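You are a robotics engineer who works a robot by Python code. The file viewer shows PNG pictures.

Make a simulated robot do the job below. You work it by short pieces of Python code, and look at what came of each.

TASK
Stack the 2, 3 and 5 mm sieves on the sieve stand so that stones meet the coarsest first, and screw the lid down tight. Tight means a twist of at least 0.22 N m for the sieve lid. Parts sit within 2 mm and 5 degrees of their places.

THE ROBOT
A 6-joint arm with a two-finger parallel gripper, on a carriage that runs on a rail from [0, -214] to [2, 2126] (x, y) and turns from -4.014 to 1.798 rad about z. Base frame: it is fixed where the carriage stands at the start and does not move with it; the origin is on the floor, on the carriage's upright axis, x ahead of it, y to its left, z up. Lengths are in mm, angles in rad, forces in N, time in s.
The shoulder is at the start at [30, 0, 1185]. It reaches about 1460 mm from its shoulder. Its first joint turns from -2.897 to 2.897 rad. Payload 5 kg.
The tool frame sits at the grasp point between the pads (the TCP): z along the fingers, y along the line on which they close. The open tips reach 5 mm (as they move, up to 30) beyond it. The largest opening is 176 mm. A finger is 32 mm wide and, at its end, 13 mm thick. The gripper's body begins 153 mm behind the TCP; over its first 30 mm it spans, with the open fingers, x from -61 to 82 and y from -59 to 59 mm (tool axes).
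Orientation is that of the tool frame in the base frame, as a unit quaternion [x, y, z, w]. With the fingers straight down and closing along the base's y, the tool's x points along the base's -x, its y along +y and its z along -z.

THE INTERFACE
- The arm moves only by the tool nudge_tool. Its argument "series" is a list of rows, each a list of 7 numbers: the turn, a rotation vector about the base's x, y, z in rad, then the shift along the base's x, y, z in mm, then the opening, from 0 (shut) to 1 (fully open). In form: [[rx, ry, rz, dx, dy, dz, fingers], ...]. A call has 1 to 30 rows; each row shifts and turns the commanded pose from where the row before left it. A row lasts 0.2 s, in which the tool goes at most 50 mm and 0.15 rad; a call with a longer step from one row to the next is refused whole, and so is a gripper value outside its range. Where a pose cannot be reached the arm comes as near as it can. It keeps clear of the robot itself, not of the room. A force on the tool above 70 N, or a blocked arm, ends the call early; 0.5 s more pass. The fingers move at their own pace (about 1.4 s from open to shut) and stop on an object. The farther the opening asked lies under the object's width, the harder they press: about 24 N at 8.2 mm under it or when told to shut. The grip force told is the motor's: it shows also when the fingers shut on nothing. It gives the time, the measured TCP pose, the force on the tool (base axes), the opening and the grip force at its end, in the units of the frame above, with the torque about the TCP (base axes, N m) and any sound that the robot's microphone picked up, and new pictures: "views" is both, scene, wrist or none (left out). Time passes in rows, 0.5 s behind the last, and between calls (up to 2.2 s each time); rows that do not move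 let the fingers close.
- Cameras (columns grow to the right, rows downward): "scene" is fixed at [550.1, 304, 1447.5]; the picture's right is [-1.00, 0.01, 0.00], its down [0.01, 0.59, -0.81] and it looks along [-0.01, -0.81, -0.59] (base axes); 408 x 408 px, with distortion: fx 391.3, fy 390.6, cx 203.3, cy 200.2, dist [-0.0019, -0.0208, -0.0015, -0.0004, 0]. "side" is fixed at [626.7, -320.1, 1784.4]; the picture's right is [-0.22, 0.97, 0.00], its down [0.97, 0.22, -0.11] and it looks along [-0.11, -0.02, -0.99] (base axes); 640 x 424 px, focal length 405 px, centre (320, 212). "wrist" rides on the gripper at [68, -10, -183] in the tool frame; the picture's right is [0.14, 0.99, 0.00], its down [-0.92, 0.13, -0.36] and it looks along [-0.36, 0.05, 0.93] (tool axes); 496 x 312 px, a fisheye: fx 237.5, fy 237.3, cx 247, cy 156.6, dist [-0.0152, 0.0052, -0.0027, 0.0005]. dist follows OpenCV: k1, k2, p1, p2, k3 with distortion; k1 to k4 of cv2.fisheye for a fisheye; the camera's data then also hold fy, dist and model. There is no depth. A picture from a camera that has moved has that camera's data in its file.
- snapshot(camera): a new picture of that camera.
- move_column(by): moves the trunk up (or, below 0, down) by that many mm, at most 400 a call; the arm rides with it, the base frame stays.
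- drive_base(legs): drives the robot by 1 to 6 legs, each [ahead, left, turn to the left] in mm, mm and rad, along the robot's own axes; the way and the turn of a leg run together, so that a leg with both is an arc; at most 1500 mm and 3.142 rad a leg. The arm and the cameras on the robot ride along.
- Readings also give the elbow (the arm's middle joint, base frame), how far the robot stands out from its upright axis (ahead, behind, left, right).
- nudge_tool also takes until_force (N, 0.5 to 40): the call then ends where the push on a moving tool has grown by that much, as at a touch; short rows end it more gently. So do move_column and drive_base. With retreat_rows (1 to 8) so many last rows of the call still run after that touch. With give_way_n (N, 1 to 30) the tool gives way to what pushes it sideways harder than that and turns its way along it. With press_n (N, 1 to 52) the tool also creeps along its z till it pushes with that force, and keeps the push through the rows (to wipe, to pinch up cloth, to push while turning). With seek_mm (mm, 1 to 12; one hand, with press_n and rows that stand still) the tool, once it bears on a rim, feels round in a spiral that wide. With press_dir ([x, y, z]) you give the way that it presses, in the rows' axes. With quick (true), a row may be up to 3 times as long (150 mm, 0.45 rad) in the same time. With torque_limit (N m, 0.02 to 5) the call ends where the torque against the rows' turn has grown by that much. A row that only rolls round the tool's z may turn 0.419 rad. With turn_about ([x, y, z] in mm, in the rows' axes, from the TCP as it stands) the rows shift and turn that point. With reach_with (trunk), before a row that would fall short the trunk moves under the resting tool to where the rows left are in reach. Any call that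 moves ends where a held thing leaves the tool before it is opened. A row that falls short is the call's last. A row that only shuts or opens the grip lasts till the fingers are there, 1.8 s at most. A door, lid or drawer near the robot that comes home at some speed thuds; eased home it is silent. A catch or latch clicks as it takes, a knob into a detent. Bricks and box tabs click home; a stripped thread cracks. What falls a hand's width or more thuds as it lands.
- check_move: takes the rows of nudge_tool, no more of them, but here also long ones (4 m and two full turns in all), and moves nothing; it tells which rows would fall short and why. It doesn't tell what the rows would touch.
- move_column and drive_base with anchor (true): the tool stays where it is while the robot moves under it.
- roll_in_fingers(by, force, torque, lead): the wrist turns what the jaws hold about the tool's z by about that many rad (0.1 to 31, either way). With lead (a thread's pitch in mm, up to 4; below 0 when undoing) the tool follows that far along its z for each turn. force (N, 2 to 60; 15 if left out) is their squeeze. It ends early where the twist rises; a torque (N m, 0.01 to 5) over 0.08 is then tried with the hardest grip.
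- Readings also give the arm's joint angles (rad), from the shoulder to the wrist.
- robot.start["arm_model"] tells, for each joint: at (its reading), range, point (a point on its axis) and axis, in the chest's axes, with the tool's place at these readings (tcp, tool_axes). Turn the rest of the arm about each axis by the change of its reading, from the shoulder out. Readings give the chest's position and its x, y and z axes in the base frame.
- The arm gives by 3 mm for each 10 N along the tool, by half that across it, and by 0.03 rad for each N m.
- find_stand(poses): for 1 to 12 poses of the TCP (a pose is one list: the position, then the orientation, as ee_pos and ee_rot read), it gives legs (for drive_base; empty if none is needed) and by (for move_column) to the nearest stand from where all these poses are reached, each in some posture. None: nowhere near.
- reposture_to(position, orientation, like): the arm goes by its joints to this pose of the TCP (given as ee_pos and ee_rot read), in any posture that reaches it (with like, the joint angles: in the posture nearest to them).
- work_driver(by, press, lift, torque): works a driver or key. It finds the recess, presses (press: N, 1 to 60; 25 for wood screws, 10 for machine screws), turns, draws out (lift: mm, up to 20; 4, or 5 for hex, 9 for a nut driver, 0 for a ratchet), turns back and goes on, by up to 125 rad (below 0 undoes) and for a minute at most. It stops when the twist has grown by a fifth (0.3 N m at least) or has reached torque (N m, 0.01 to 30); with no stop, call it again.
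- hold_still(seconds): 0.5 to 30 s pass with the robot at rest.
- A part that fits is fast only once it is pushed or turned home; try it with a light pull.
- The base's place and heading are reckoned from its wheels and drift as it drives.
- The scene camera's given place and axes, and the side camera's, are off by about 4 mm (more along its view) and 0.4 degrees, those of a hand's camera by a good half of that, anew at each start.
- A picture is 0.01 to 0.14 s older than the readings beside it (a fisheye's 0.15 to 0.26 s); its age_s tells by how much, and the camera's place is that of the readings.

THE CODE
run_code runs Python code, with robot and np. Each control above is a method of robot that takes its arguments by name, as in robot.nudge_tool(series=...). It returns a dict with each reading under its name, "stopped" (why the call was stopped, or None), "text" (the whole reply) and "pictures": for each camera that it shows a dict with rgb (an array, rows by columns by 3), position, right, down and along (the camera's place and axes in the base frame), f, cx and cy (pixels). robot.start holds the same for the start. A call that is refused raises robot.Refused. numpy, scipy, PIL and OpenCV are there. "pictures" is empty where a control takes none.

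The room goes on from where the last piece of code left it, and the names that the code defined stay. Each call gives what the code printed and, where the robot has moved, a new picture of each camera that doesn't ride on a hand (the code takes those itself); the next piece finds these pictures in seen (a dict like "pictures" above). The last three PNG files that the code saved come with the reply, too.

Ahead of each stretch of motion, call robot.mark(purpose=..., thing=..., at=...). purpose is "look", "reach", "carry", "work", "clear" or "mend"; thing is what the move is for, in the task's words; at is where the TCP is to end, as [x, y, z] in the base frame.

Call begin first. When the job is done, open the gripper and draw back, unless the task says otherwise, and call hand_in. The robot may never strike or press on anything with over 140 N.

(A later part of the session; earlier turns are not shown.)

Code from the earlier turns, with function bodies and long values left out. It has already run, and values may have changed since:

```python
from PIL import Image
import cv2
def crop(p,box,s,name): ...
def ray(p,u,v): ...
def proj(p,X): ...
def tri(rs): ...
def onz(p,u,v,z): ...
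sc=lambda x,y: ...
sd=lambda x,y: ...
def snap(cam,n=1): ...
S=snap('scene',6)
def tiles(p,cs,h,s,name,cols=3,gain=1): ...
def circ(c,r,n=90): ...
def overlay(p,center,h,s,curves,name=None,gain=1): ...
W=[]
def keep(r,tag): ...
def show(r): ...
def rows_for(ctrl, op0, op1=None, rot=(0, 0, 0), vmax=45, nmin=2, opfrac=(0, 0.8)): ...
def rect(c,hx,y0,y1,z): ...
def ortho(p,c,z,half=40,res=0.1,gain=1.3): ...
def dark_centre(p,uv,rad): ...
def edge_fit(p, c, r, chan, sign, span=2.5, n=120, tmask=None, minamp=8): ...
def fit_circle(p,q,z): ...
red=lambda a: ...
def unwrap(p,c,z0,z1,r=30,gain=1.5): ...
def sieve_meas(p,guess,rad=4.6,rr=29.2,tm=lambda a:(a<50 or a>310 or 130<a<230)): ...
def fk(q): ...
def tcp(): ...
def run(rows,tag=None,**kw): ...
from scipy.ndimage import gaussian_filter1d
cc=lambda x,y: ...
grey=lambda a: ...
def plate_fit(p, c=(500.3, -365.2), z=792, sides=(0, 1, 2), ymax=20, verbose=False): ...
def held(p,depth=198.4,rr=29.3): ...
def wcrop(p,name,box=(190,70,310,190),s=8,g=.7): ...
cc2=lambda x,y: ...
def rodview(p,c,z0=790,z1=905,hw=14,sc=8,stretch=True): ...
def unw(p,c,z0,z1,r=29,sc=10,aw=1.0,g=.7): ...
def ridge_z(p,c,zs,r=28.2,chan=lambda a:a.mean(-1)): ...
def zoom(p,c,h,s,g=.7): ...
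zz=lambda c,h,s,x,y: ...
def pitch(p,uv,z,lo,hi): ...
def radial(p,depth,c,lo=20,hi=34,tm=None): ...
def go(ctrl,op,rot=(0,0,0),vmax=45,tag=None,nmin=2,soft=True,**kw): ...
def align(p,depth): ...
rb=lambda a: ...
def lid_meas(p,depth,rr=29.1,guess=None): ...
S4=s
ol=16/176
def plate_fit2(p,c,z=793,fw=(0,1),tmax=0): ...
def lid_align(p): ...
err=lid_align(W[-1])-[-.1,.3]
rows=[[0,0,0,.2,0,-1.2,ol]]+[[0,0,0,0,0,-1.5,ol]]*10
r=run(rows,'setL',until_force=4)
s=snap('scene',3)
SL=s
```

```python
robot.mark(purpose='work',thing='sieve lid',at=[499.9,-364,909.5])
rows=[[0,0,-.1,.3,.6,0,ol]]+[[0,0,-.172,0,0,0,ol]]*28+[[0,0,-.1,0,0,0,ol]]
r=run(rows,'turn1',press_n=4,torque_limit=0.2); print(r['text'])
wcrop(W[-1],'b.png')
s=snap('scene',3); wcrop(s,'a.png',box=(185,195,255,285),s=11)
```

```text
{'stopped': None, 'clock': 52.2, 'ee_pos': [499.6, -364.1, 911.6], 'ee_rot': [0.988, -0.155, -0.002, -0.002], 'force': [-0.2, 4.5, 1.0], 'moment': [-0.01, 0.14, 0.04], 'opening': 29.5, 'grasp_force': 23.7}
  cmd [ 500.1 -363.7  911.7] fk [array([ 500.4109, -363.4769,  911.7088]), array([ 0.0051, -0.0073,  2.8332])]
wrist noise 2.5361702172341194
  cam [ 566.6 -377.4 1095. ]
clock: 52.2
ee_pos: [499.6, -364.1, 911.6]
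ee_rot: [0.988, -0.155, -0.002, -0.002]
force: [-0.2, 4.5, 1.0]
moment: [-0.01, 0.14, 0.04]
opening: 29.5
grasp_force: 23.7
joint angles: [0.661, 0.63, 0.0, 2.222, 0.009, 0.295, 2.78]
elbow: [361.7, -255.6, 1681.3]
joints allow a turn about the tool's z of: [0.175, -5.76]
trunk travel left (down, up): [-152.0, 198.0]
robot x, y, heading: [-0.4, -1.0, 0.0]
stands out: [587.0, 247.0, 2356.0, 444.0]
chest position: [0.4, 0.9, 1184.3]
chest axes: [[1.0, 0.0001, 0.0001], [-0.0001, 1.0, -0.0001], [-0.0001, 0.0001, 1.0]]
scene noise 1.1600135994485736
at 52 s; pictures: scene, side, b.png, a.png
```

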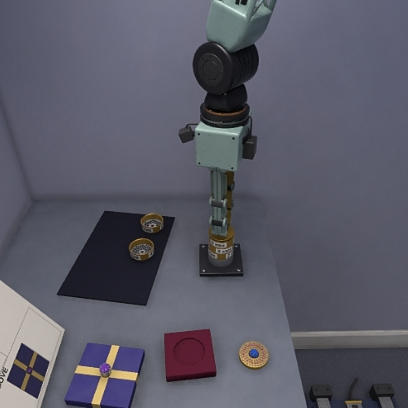

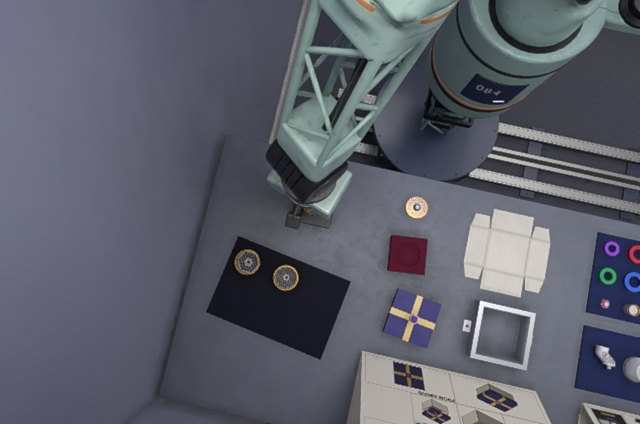

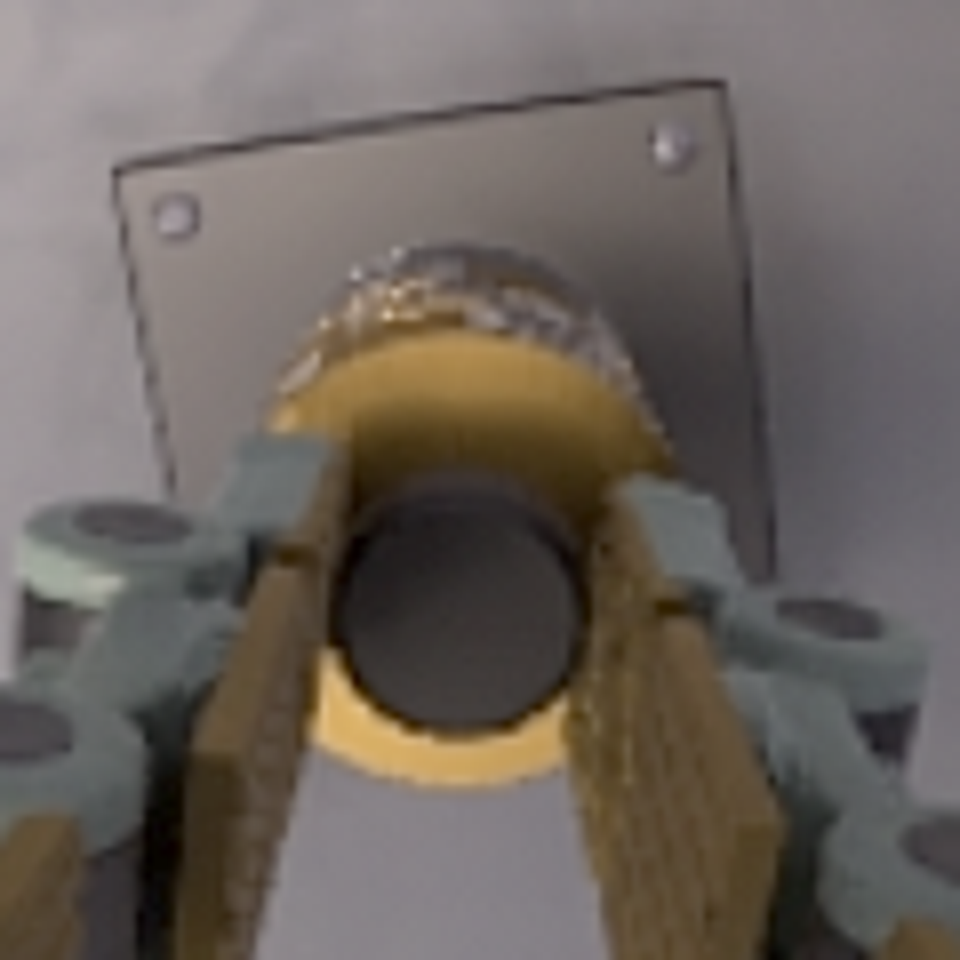

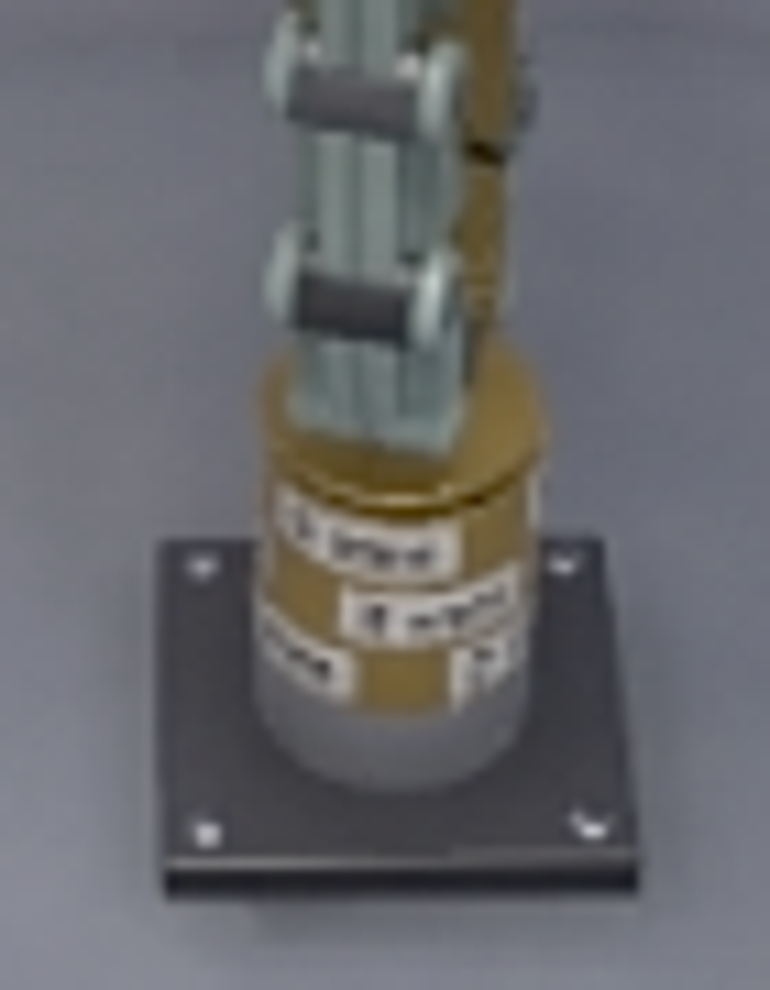

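```python
oo=42/176; og=24.5/176
wb=np.array([.15,.32]+[.41]*11+[.33,.16,.04]); print(wb.sum())
rows=[[0,0,0,0,.4,0,oo],[0,0,0,0,0,0,oo]]+[[0,0,a,0,0,0,oo] for a in wb]+[[0,0,0,0,0,0,og]]
r=run(rows,'regrip1')
if 28<r['opening']<31 and np.linalg.norm(r['force'])<12:
    rows=[[0,0,-.1,0,0,0,og]]+[[0,0,-.185,0,0,0,og]]*28+[[0,0,-.1,0,0,0,og]]
    r=run(rows,'turn2',press_n=3,torque_limit=0.15); print(r['text'])
wcrop(W[-1],'b.png')
s=snap('scene',3); wcrop(s,'a.png',box=(185,195,255,285),s=11)
```

```text
5.51
{'stopped': None, 'clock': 59.4, 'ee_pos': [500.3, -366.1, 911.5], 'ee_rot': [0.859, -0.512, 0.0, -0.001], 'force': [-1.0, -0.2, -0.5], 'moment': [0.01, 0.05, 0.02], 'opening': 29.9, 'grasp_force': 13.7}
  cmd [ 500.1 -363.3  911.7] fk [array([ 501.3979, -364.5243,  911.1739]), array([-0.0032, -0.0021,  2.0689])]
wrist noise 1.196043907547632
  cam [ 540.  -419.4 1095.7]
{'stopped': None, 'clock': 66.0, 'ee_pos': [500.2, -364.5, 910.1], 'ee_rot': [0.996, -0.088, 0.002, -0.001], 'force': [-1.6, 2.5, -0.4], 'moment': [0.08, 0.2, 0.02], 'opening': 29.9, 'grasp_force': 13.2}
  cmd [ 500.3 -364.1  909.8] fk [array([ 500.424 , -363.8822,  909.6376]), array([-0.0062, -0.0055,  2.9666])]
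wrist noise 2.94381456288514
  cam [ 567.9 -367.6 1093.9]
clock: 66.0
ee_pos: [500.2, -364.5, 910.1]
ee_rot: [0.996, -0.088, 0.002, -0.001]
force: [-1.6, 2.5, -0.4]
moment: [0.08, 0.2, 0.02]
opening: 29.9
grasp_force: 13.2
joint angles: [0.663, 0.632, 0.0, 2.227, 0.019, 0.281, 2.635]
elbow: [364.5, -257.7, 1682.2]
joints allow a turn about the tool's z of: [0.349, -5.585]
trunk travel left (down, up): [-152.0, 198.0]
robot x, y, heading: [-0.4, -1.0, 0.0]
stands out: [588.0, 247.0, 2356.0, 444.0]
chest position: [0.6, 0.9, 1184.3]
chest axes: [[1.0, 0.0, -0.0001], [0.0, 1.0, -0.0001], [0.0001, 0.0001, 1.0]]
scene noise 1.157684015912874
at 66 s; pictures: scene, side, b.png, a.png
```

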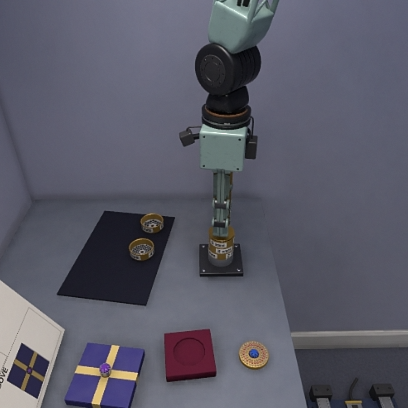

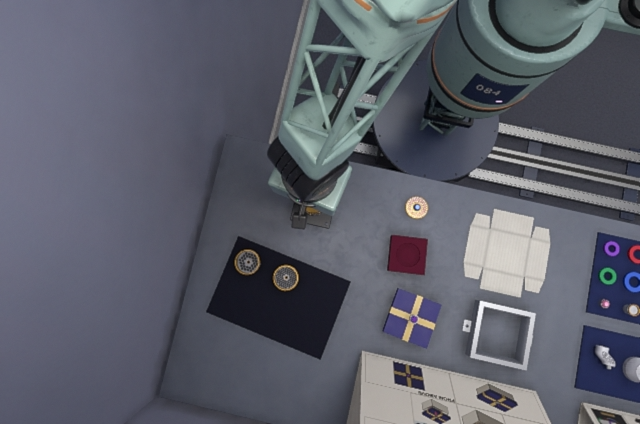

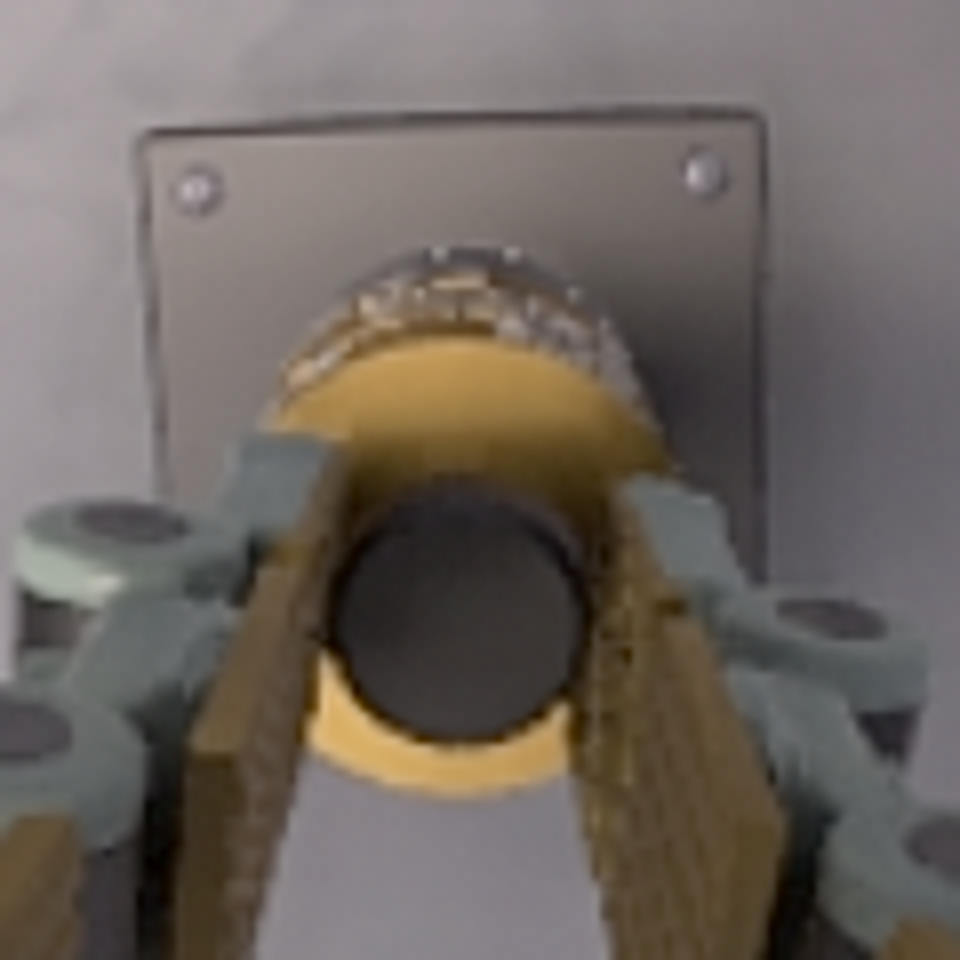

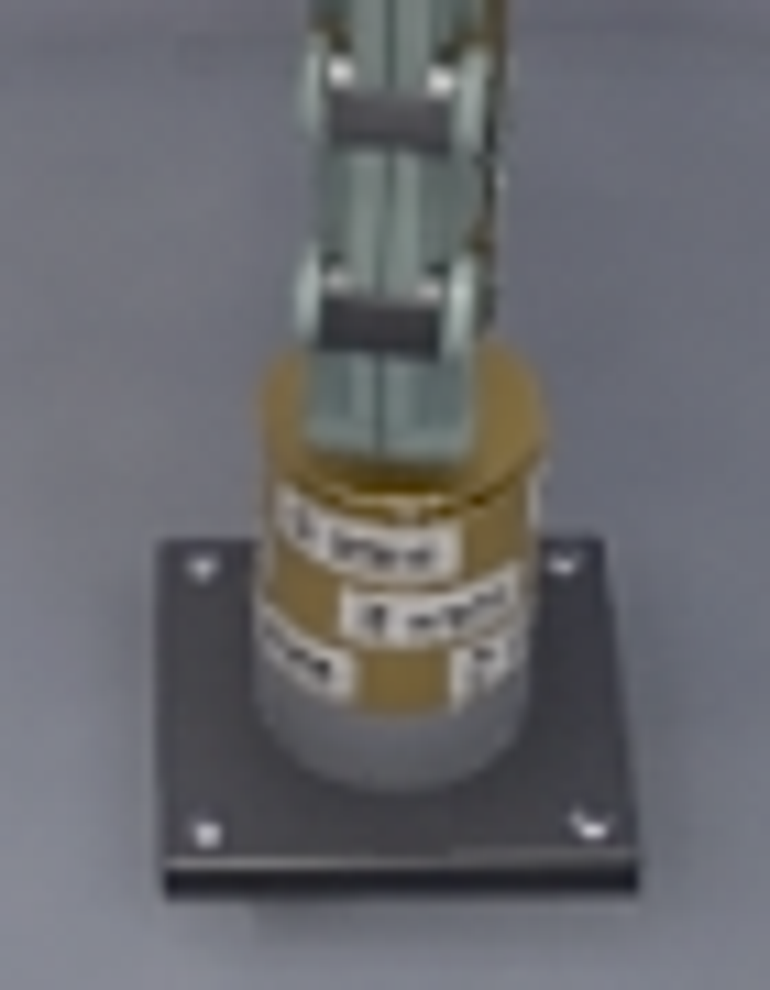

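```python
ST2=s
def lid_z(s,c=(504.4,-363.8),zs=np.arange(860,882,.1),angs=(205,240),r=29):
    g=rb(s['f32']).astype(np.float32); t=np.radians(np.linspace(*angs,30)); I=[]
    for z in zs:
        q=proj(s,np.stack([c[0]+r*np.cos(t),c[1]+r*np.sin(t),0*t+z],1)).astype(np.float32)
        I.append(cv2.remap(g,q[None,:,0],q[None,:,1],cv2.INTER_CUBIC).mean())
    return zs[np.argmin(gaussian_filter1d(np.array(I,float),10,order=1))]
print(lid_z(ST2), lid_z(S,(525.8,-515.4),np.arange(772,795,.1)),lid_z(S4,zs=np.arange(855,880,.1)))
Image.fromarray(np.hstack([unw(x,[504.4,-363.8],800,885) for x in(S4,SL,ST2)]+[unw(S,[525.8,-515.4],715,800)])).save('a.png')
```

```text
870.8000000000025 783.4000000000026 867.5000000000028
at 66 s; pictures: a.png
```

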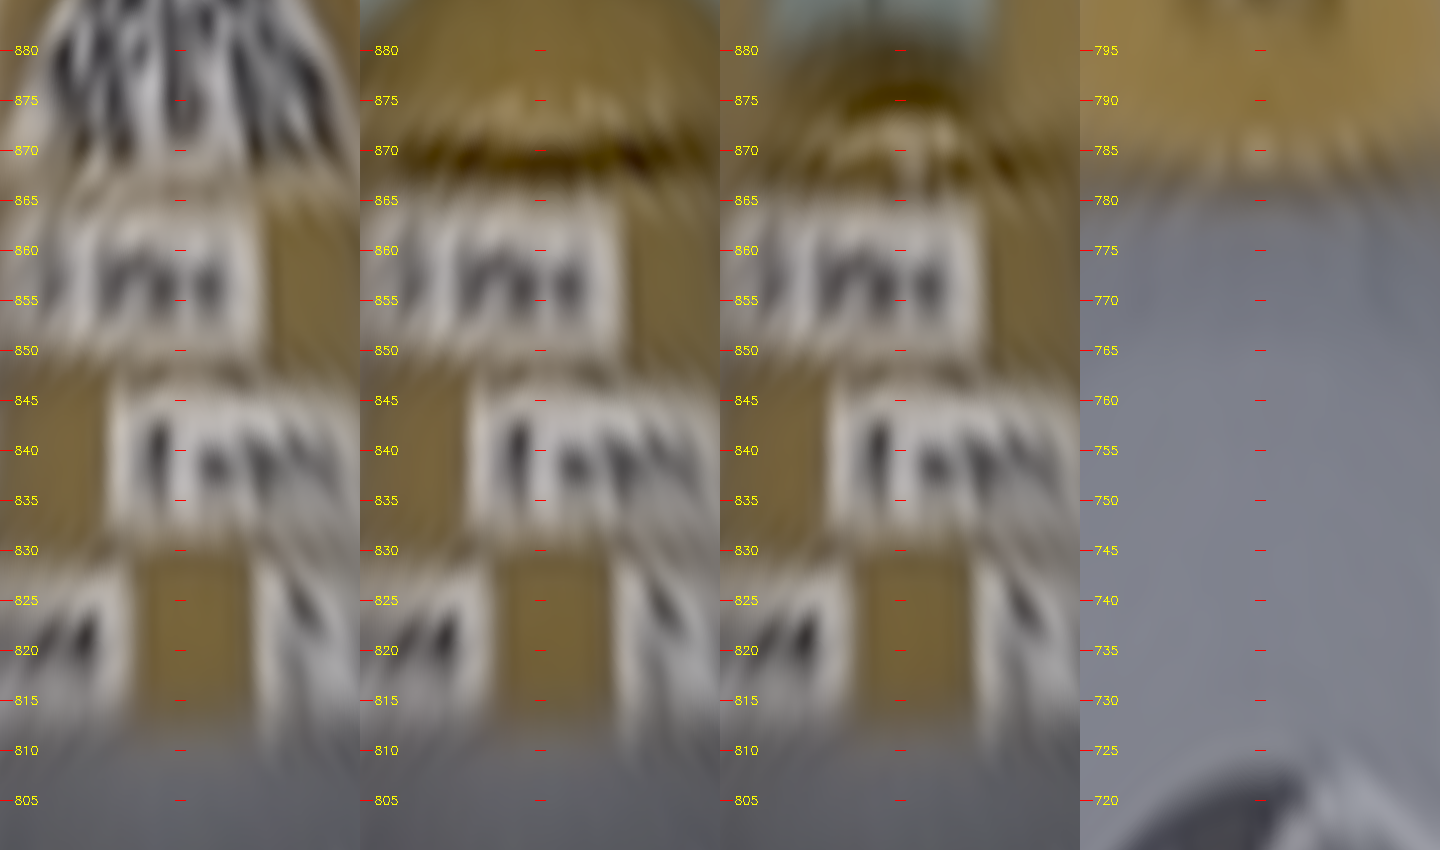

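```python
wb=np.array([.15,.32]+[.41]*11+[.28,.1,.02]); print(wb.sum())
rows=[[0,0,0,-.2,.4,.5,oo]]+[[0,0,0,0,0,0,oo]]+[[0,0,a,0,0,0,oo] for a in wb]+[[0,0,0,0,0,0,og]]
r=run(rows,'regrip2')
if 28<r['opening']<31 and np.linalg.norm(r['force'])<12:
    rows=[[0,0,-.1,0,0,0,og]]+[[0,0,-.18,0,0,0,og]]*28+[[0,0,-.1,0,0,0,og]]
    r=run(rows,'turn3',press_n=2,torque_limit=0.15); print(r['text'])
wcrop(W[-1],'b.png')
s=snap('scene',3); wcrop(s,'a.png',box=(185,195,255,285),s=11)
```

```text
5.379999999999999
{'stopped': None, 'clock': 72.0, 'ee_pos': [500.0, -364.2, 910.1], 'ee_rot': [0.859, -0.513, 0.001, 0.002], 'force': [-3.4, -0.4, 0.8], 'moment': [-0.03, 0.12, -0.05], 'opening': 29.9, 'grasp_force': 13.3}
  cmd [ 500.1 -363.7  910.3] fk [array([ 499.8626, -363.2952,  909.2862]), array([-1.3000e-03,  4.0000e-03,  2.0652e+00])]
wrist noise 1.3170572842635238
  cam [ 540.5 -418.8 1092.8]
{'stopped': None, 'clock': 78.5, 'ee_pos': [500.1, -364.9, 908.5], 'ee_rot': [1.0, -0.02, 0.004, 0.0], 'force': [-1.0, 1.4, -0.5], 'moment': [0.03, -0.04, 0.03], 'opening': 29.5, 'grasp_force': 13.8}
  cmd [ 500.1 -364.1  908. ] fk [array([ 500.1265, -363.7363,  907.7626]), array([-1.1600e-02, -1.3000e-03,  3.1025e+00])]
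wrist noise 1.3146514082644178
  cam [ 564.5 -357.9 1092.5]
clock: 78.5
ee_pos: [500.1, -364.9, 908.5]
ee_rot: [1.0, -0.02, 0.004, 0.0]
force: [-1.0, 1.4, -0.5]
moment: [0.03, -0.04, 0.03]
opening: 29.5
grasp_force: 13.8
joint angles: [0.663, 0.634, 0.0, 2.231, 0.019, 0.271, 2.499]
elbow: [362.5, -260.0, 1682.9]
joints allow a turn about the tool's z of: [0.524, -5.411]
trunk travel left (down, up): [-152.0, 198.0]
robot x, y, heading: [-0.4, -1.0, 0.0]
stands out: [588.0, 247.0, 2356.0, 444.0]
chest position: [0.3, 0.8, 1184.3]
chest axes: [[1.0, -0.0001, 0.0002], [0.0001, 1.0, 0.0], [-0.0002, 0.0, 1.0]]
scene noise 1.1593361367788904
at 79 s; pictures: scene, side, b.png, a.png
```

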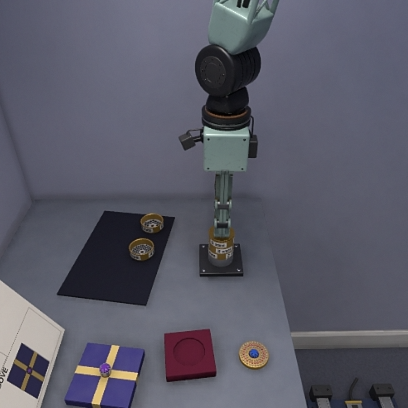

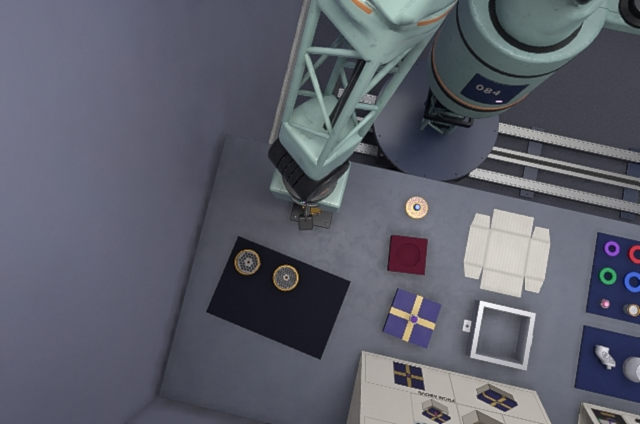

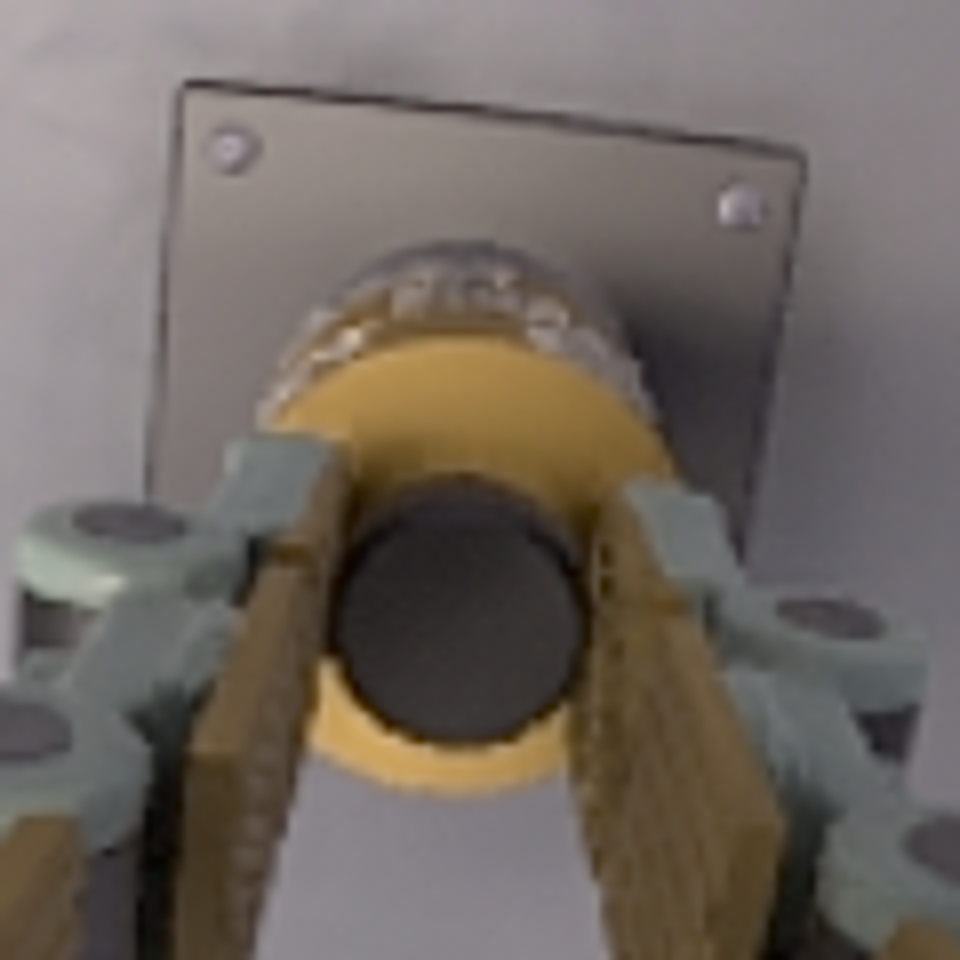

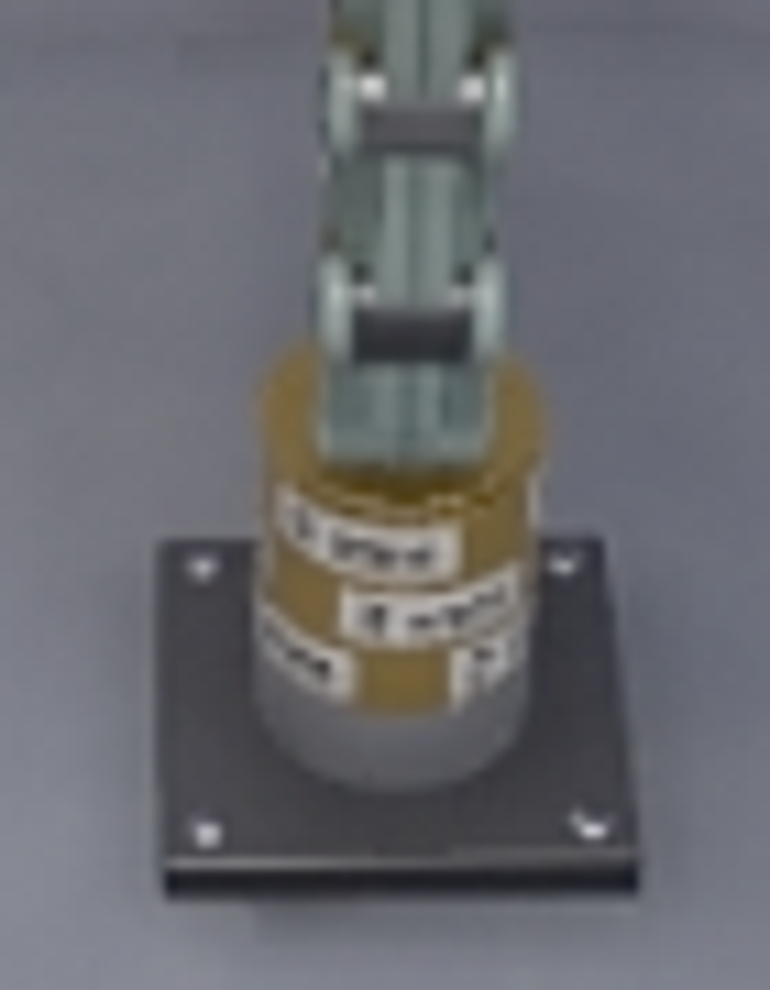

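```python
ST3=s
for an in((205,240),(200,225),(310,340)): print(lid_z(ST2,angs=an),lid_z(ST3,angs=an))
Image.fromarray(np.hstack([unw(x,[504.4,-363.8],840,885) for x in(S4,SL,ST2,ST3)])).save('a.png')
for w in W[-6:]: print(w['tag'],lid_meas(w,220.5))
```

```text
870.8000000000025 869.2000000000021
871.4000000000026 869.9000000000023
870.9000000000025 870.9000000000025
setL (array([-9.04, 68.3 ]), array([ 498.36, -364.5 ,   29.15]), np.float64(0.14), 106)
turn1 (array([-68.82,  12.98]), array([ 497.78, -364.42,   29.07]), np.float64(0.12), 106)
regrip1 (array([-40.9,  56.9]), array([ 499.1 , -362.5 ,   29.21]), np.float64(0.13), 106)
turn2 (array([-69.26,   3.43]), array([ 498.64, -364.17,   29.16]), np.float64(0.12), 106)
regrip2 (array([-40.72,  55.48]), array([ 499.78, -363.32,   29.23]), np.float64(0.14), 106)
turn3 (array([-67.31,  -6.73]), array([ 497.19, -364.63,   29.01]), np.float64(0.11), 108)
at 79 s; pictures: a.png
```

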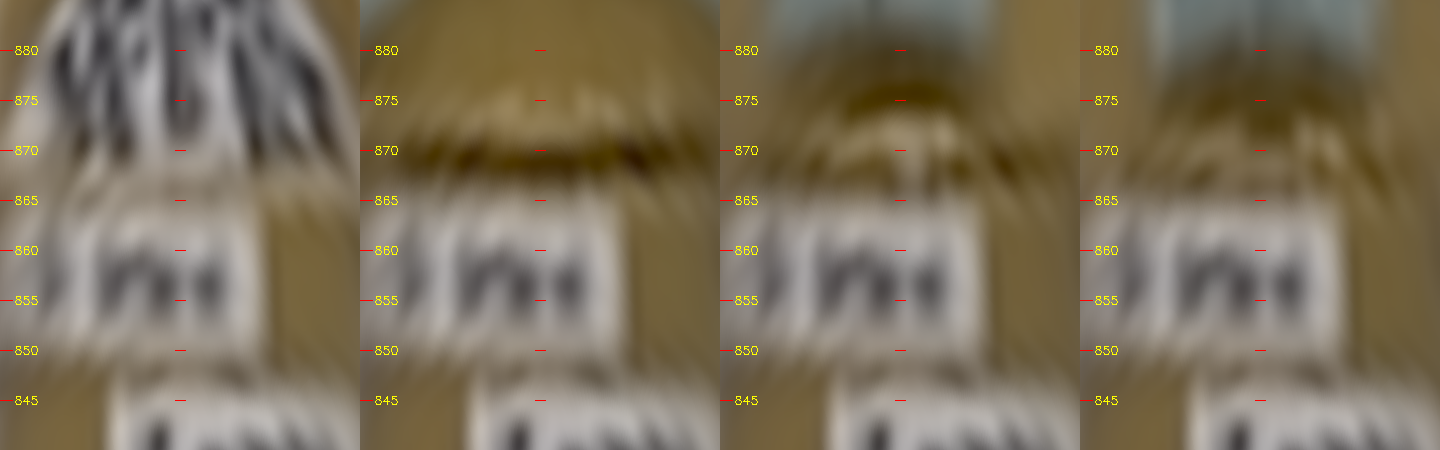

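```python
wb=np.array([.15,.32]+[.41]*10+[.28,.1,.02]); print(wb.sum())
rows=[[0,0,0,-.2,.3,.5,oo]]+[[0,0,0,0,0,0,oo]]+[[0,0,a,0,0,0,oo] for a in wb]+[[0,0,0,0,0,0,og]]
r=run(rows,'regrip3')
if 28<r['opening']<31 and np.linalg.norm(r['force'])<12:
    rows=[[0,0,-.1,0,0,0,og]]+[[0,0,-.15,0,0,0,og]]*28+[[0,0,-.1,0,0,0,og]]
    r=run(rows,'turn4',press_n=2,torque_limit=0.15); print(r['text'])
wcrop(W[-1],'b.png')
s=snap('scene',3); wcrop(s,'a.png',box=(185,195,255,285),s=11)
```

```text
4.97
{'stopped': None, 'clock': 84.5, 'ee_pos': [500.1, -365.1, 908.6], 'ee_rot': [0.782, -0.624, -0.001, 0.0], 'force': [-0.6, -0.8, -0.2], 'moment': [0.03, 0.0, -0.02], 'opening': 29.9, 'grasp_force': 14.0}
  cmd [ 499.9 -363.8  908.5] fk [array([ 500.3554, -364.2056,  908.196 ]), array([ 1.8000e-03, -1.0000e-03,  1.7948e+00])]
wrist noise 1.8503296624153607
  cam [ 523.7 -428.6 1091.7]
{'stopped': None, 'clock': 91.0, 'ee_pos': [499.5, -364.2, 906.7], 'ee_rot': [0.964, 0.266, -0.001, 0.001], 'force': [0.1, -0.2, 3.7], 'moment': [0.0, 0.04, 0.03], 'opening': 29.9, 'grasp_force': 13.6}
  cmd [ 500.3 -363.9  907.5] fk [array([ 500.7229, -363.6779,  907.8497]), array([-1.4000e-03, -3.5000e-03, -2.6047e+00])]
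wrist noise 2.295299163837163
  cam [ 553.3 -321.1 1090.1]
clock: 91.0
ee_pos: [499.5, -364.2, 906.7]
ee_rot: [0.964, 0.266, -0.001, 0.001]
force: [0.1, -0.2, 3.7]
moment: [0.0, 0.04, 0.03]
opening: 29.9
grasp_force: 13.6
joint angles: [0.658, 0.635, 0.0, 2.227, -0.009, 0.278, 1.955]
elbow: [364.8, -256.6, 1680.5]
joints allow a turn about the tool's z of: [1.047, -4.887]
trunk travel left (down, up): [-152.0, 198.0]
robot x, y, heading: [-0.4, -1.0, 0.0]
stands out: [576.0, 247.0, 2356.0, 444.0]
chest position: [0.4, 0.8, 1184.3]
chest axes: [[1.0, 0.0, 0.0001], [0.0, 1.0, 0.0], [-0.0001, 0.0, 1.0]]
scene noise 1.160951953496569
at 91 s; pictures: scene, side, b.png, a.png
```

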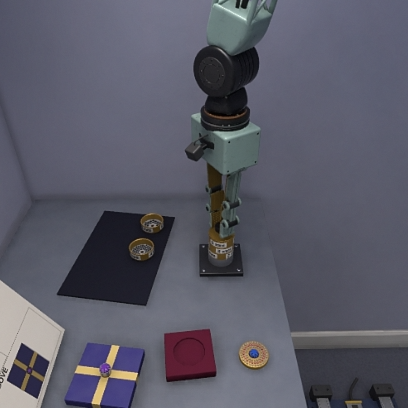

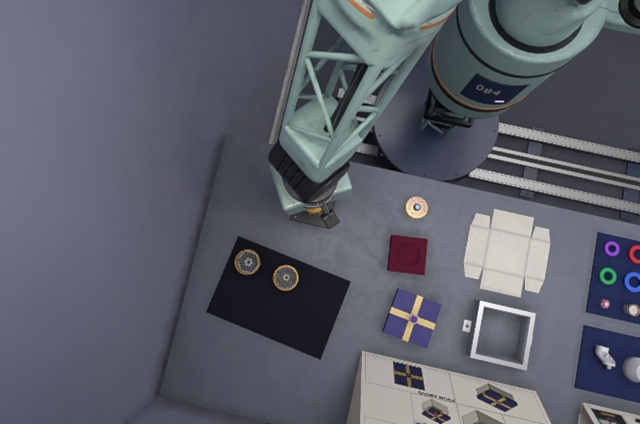

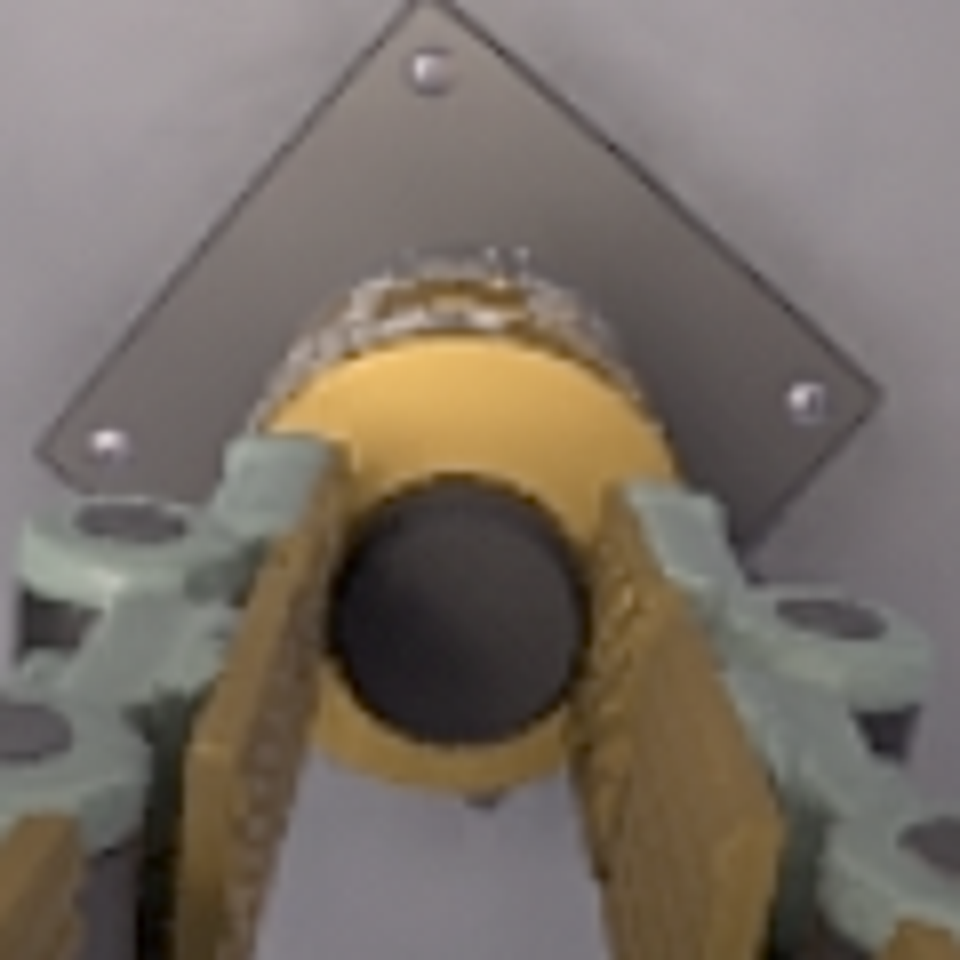

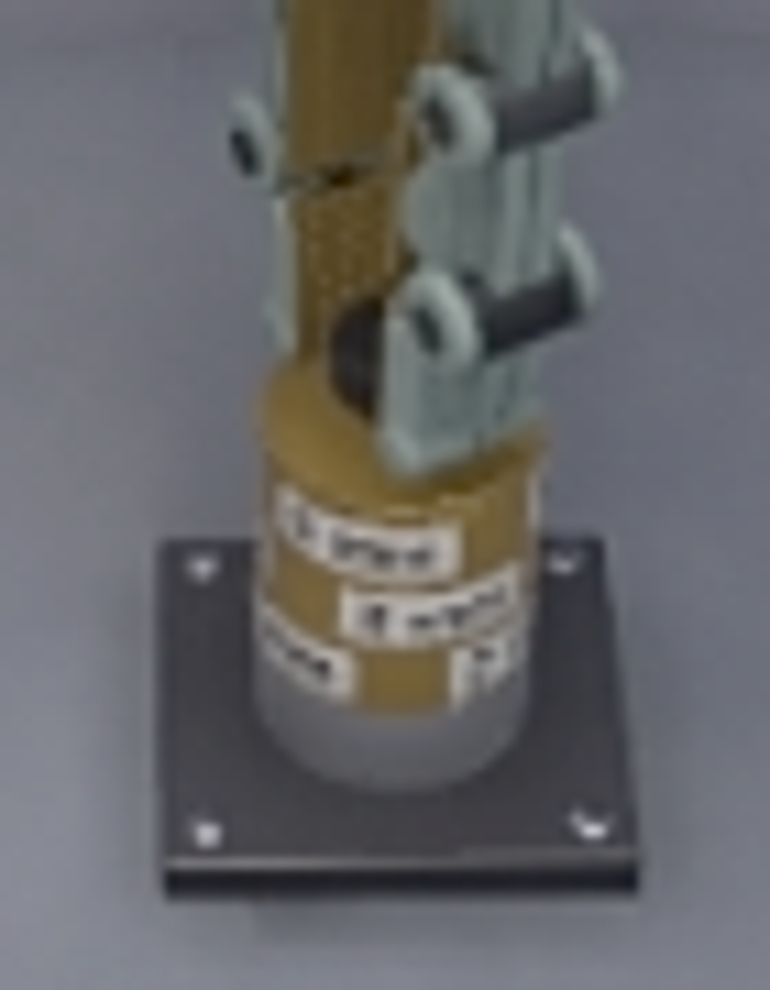

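```python
ST4=s
rows=[[0,0,-.03,0,0,0,ol]]+[[0,0,-.07,0,0,0,ol]]*13
r=run(rows,'turn4b',torque_limit=0.26); print(r['text'])
s=snap('scene',3); wcrop(s,'a.png',box=(185,195,255,285),s=11)
Image.fromarray(np.hstack([unw(x,[504.4,-363.8],840,885) for x in(ST2,ST3,ST4,s)])).save('b.png')
```

```text
{'stopped': None, 'clock': 94.7, 'ee_pos': [499.5, -364.3, 906.3], 'ee_rot': [0.98, -0.199, 0.0, 0.001], 'force': [-0.2, 0.8, -1.0], 'moment': [-0.01, -0.02, -0.01], 'opening': 29.5, 'grasp_force': 23.0}
  cmd [ 500.3 -363.9  907.5] fk [array([ 499.0637, -363.5831,  906.3166]), array([1.8000e-03, 1.9000e-03, 2.7396e+00])]
wrist noise 2.575769853867496
  cam [ 566.3 -382.  1090. ]
clock: 94.7
ee_pos: [499.5, -364.3, 906.3]
ee_rot: [0.98, -0.199, 0.0, 0.001]
force: [-0.2, 0.8, -1.0]
moment: [-0.01, -0.02, -0.01]
opening: 29.5
grasp_force: 23.0
joint angles: [0.66, 0.637, 0.0, 2.229, -0.007, 0.276, 2.89]
elbow: [364.4, -259.5, 1681.5]
joints allow a turn about the tool's z of: [0.175, -5.934]
trunk travel left (down, up): [-152.0, 198.0]
robot x, y, heading: [-0.4, -1.0, 0.0]
stands out: [586.0, 247.0, 2356.0, 444.0]
chest position: [0.7, 0.7, 1184.3]
chest axes: [[1.0, 0.0, -0.0002], [0.0, 1.0, 0.0001], [0.0002, -0.0001, 1.0]]
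scene noise 1.1558203005486503
at 95 s; pictures: scene, side, a.png, b.png
```

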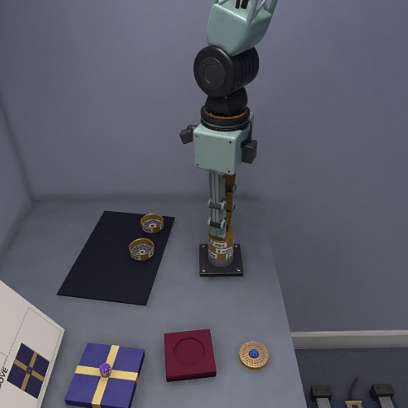

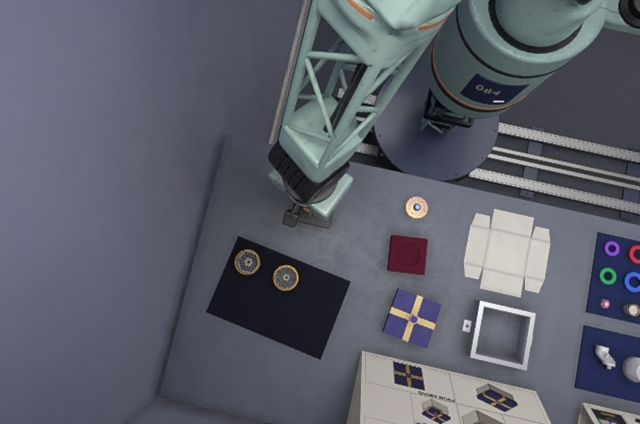

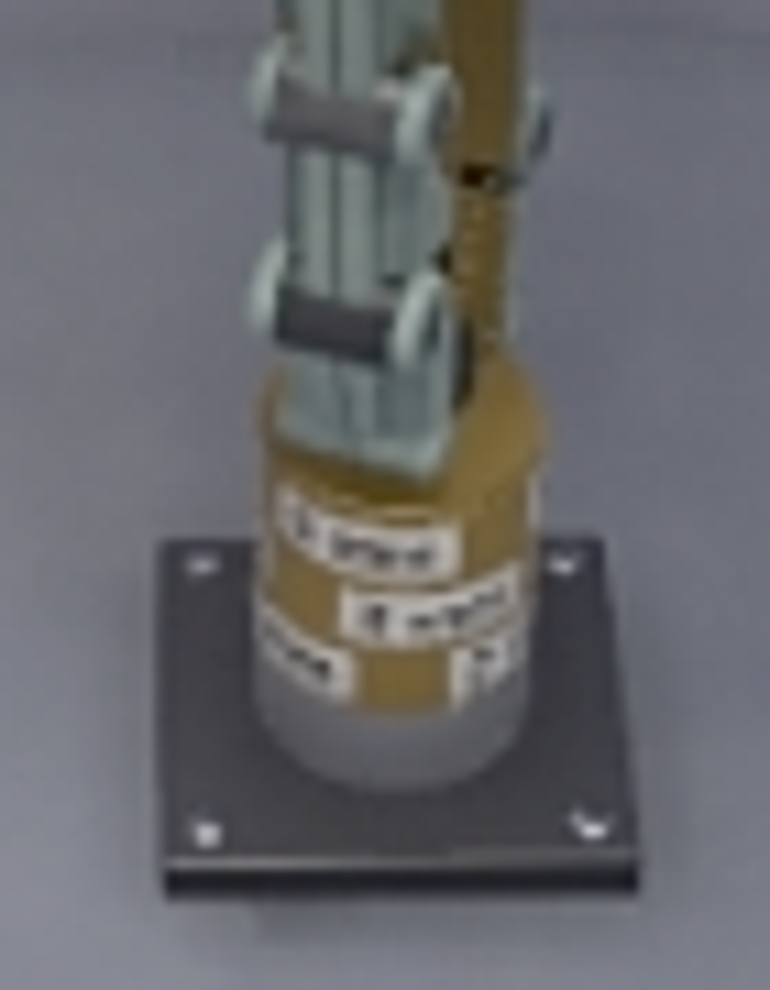

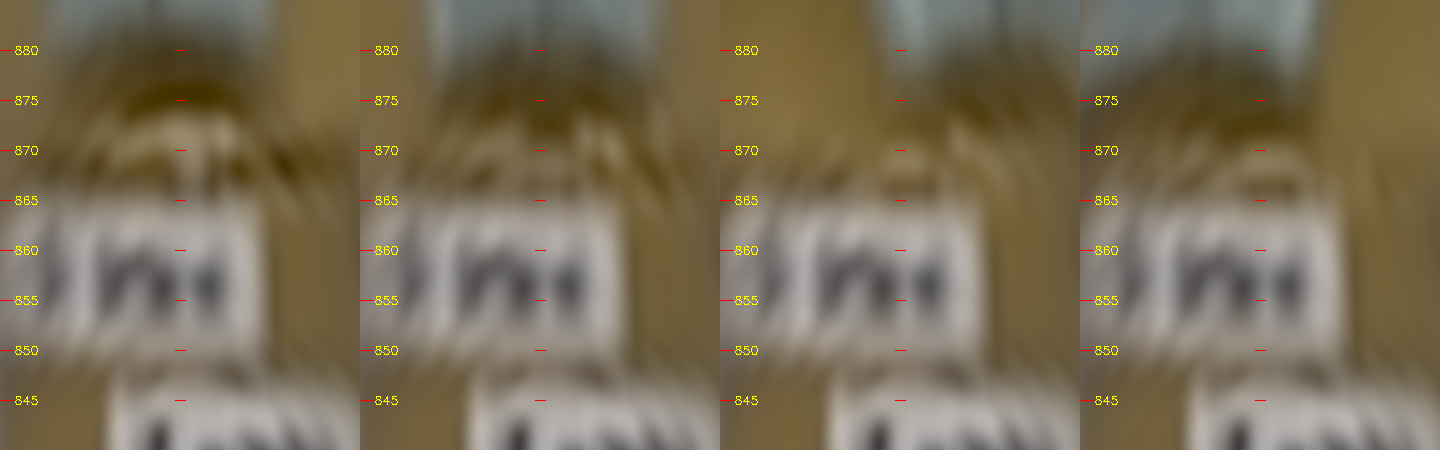

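```python
wb=np.array([.15,.32]+[.41]*10+[.28,.1,.02])
rows=[[0,0,0,-.2,.2,0,oo]]+[[0,0,0,0,0,0,oo]]+[[0,0,a,0,0,0,oo] for a in wb]+[[0,0,0,0,0,0,og]]
r=run(rows,'regrip4')
if 28<r['opening']<31 and np.linalg.norm(r['force'])<12:
    rows=[[0,0,-.1,0,0,0,og]]+[[0,0,-.15,0,0,0,og]]*28+[[0,0,-.1,0,0,0,og]]
    r=run(rows,'turn5',press_n=2,torque_limit=0.15); print(r['text'])
wcrop(W[-1],'b.png')
s=snap('scene',3); wcrop(s,'a.png',box=(185,195,255,285),s=11)
```

```text
{'stopped': None, 'clock': 100.6, 'ee_pos': [499.4, -364.0, 908.1], 'ee_rot': [-0.655, 0.756, -0.001, -0.002], 'force': [-0.2, 0.4, 4.3], 'moment': [0.02, 0.03, -0.05], 'opening': 29.8, 'grasp_force': 13.8}
  cmd [ 500.1 -363.7  907.5] fk [array([ 500.0775, -363.1739,  907.8498]), array([1.2000e-03, 2.9000e-03, 1.4273e+00])]
wrist noise 5.223143674745946
  cam [ 500.2 -431.4 1090.9]
{'stopped': None, 'clock': 107.0, 'ee_pos': [500.1, -364.0, 906.7], 'ee_rot': [0.996, 0.085, 0.004, -0.001], 'force': [3.1, 0.5, 1.5], 'moment': [0.1, -0.22, 0.03], 'opening': 29.6, 'grasp_force': 14.1}
  cmd [ 499.5 -363.7  906.2] fk [array([ 499.2302, -363.5424,  905.9855]), array([ 0.0105,  0.0057, -2.9713])]
wrist noise 3.698717892580711
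  cam [ 562.4 -343.4 1091.7]
clock: 107.0
ee_pos: [500.1, -364.0, 906.7]
ee_rot: [0.996, 0.085, 0.004, -0.001]
force: [3.1, 0.5, 1.5]
moment: [0.1, -0.22, 0.03]
opening: 29.6
grasp_force: 14.1
joint angles: [0.665, 0.637, 0.0, 2.231, 0.028, 0.271, 2.279]
elbow: [363.4, -260.7, 1677.6]
joints allow a turn about the tool's z of: [0.698, -5.236]
trunk travel left (down, up): [-152.0, 198.0]
robot x, y, heading: [-0.4, -1.0, 0.0]
stands out: [586.0, 247.0, 2356.0, 444.0]
chest position: [0.4, 0.8, 1184.4]
chest axes: [[1.0, 0.0001, 0.0001], [-0.0001, 1.0, 0.0], [-0.0001, 0.0, 1.0]]
scene noise 1.1564968964582676
at 107 s; pictures: scene, side, b.png, a.png
```

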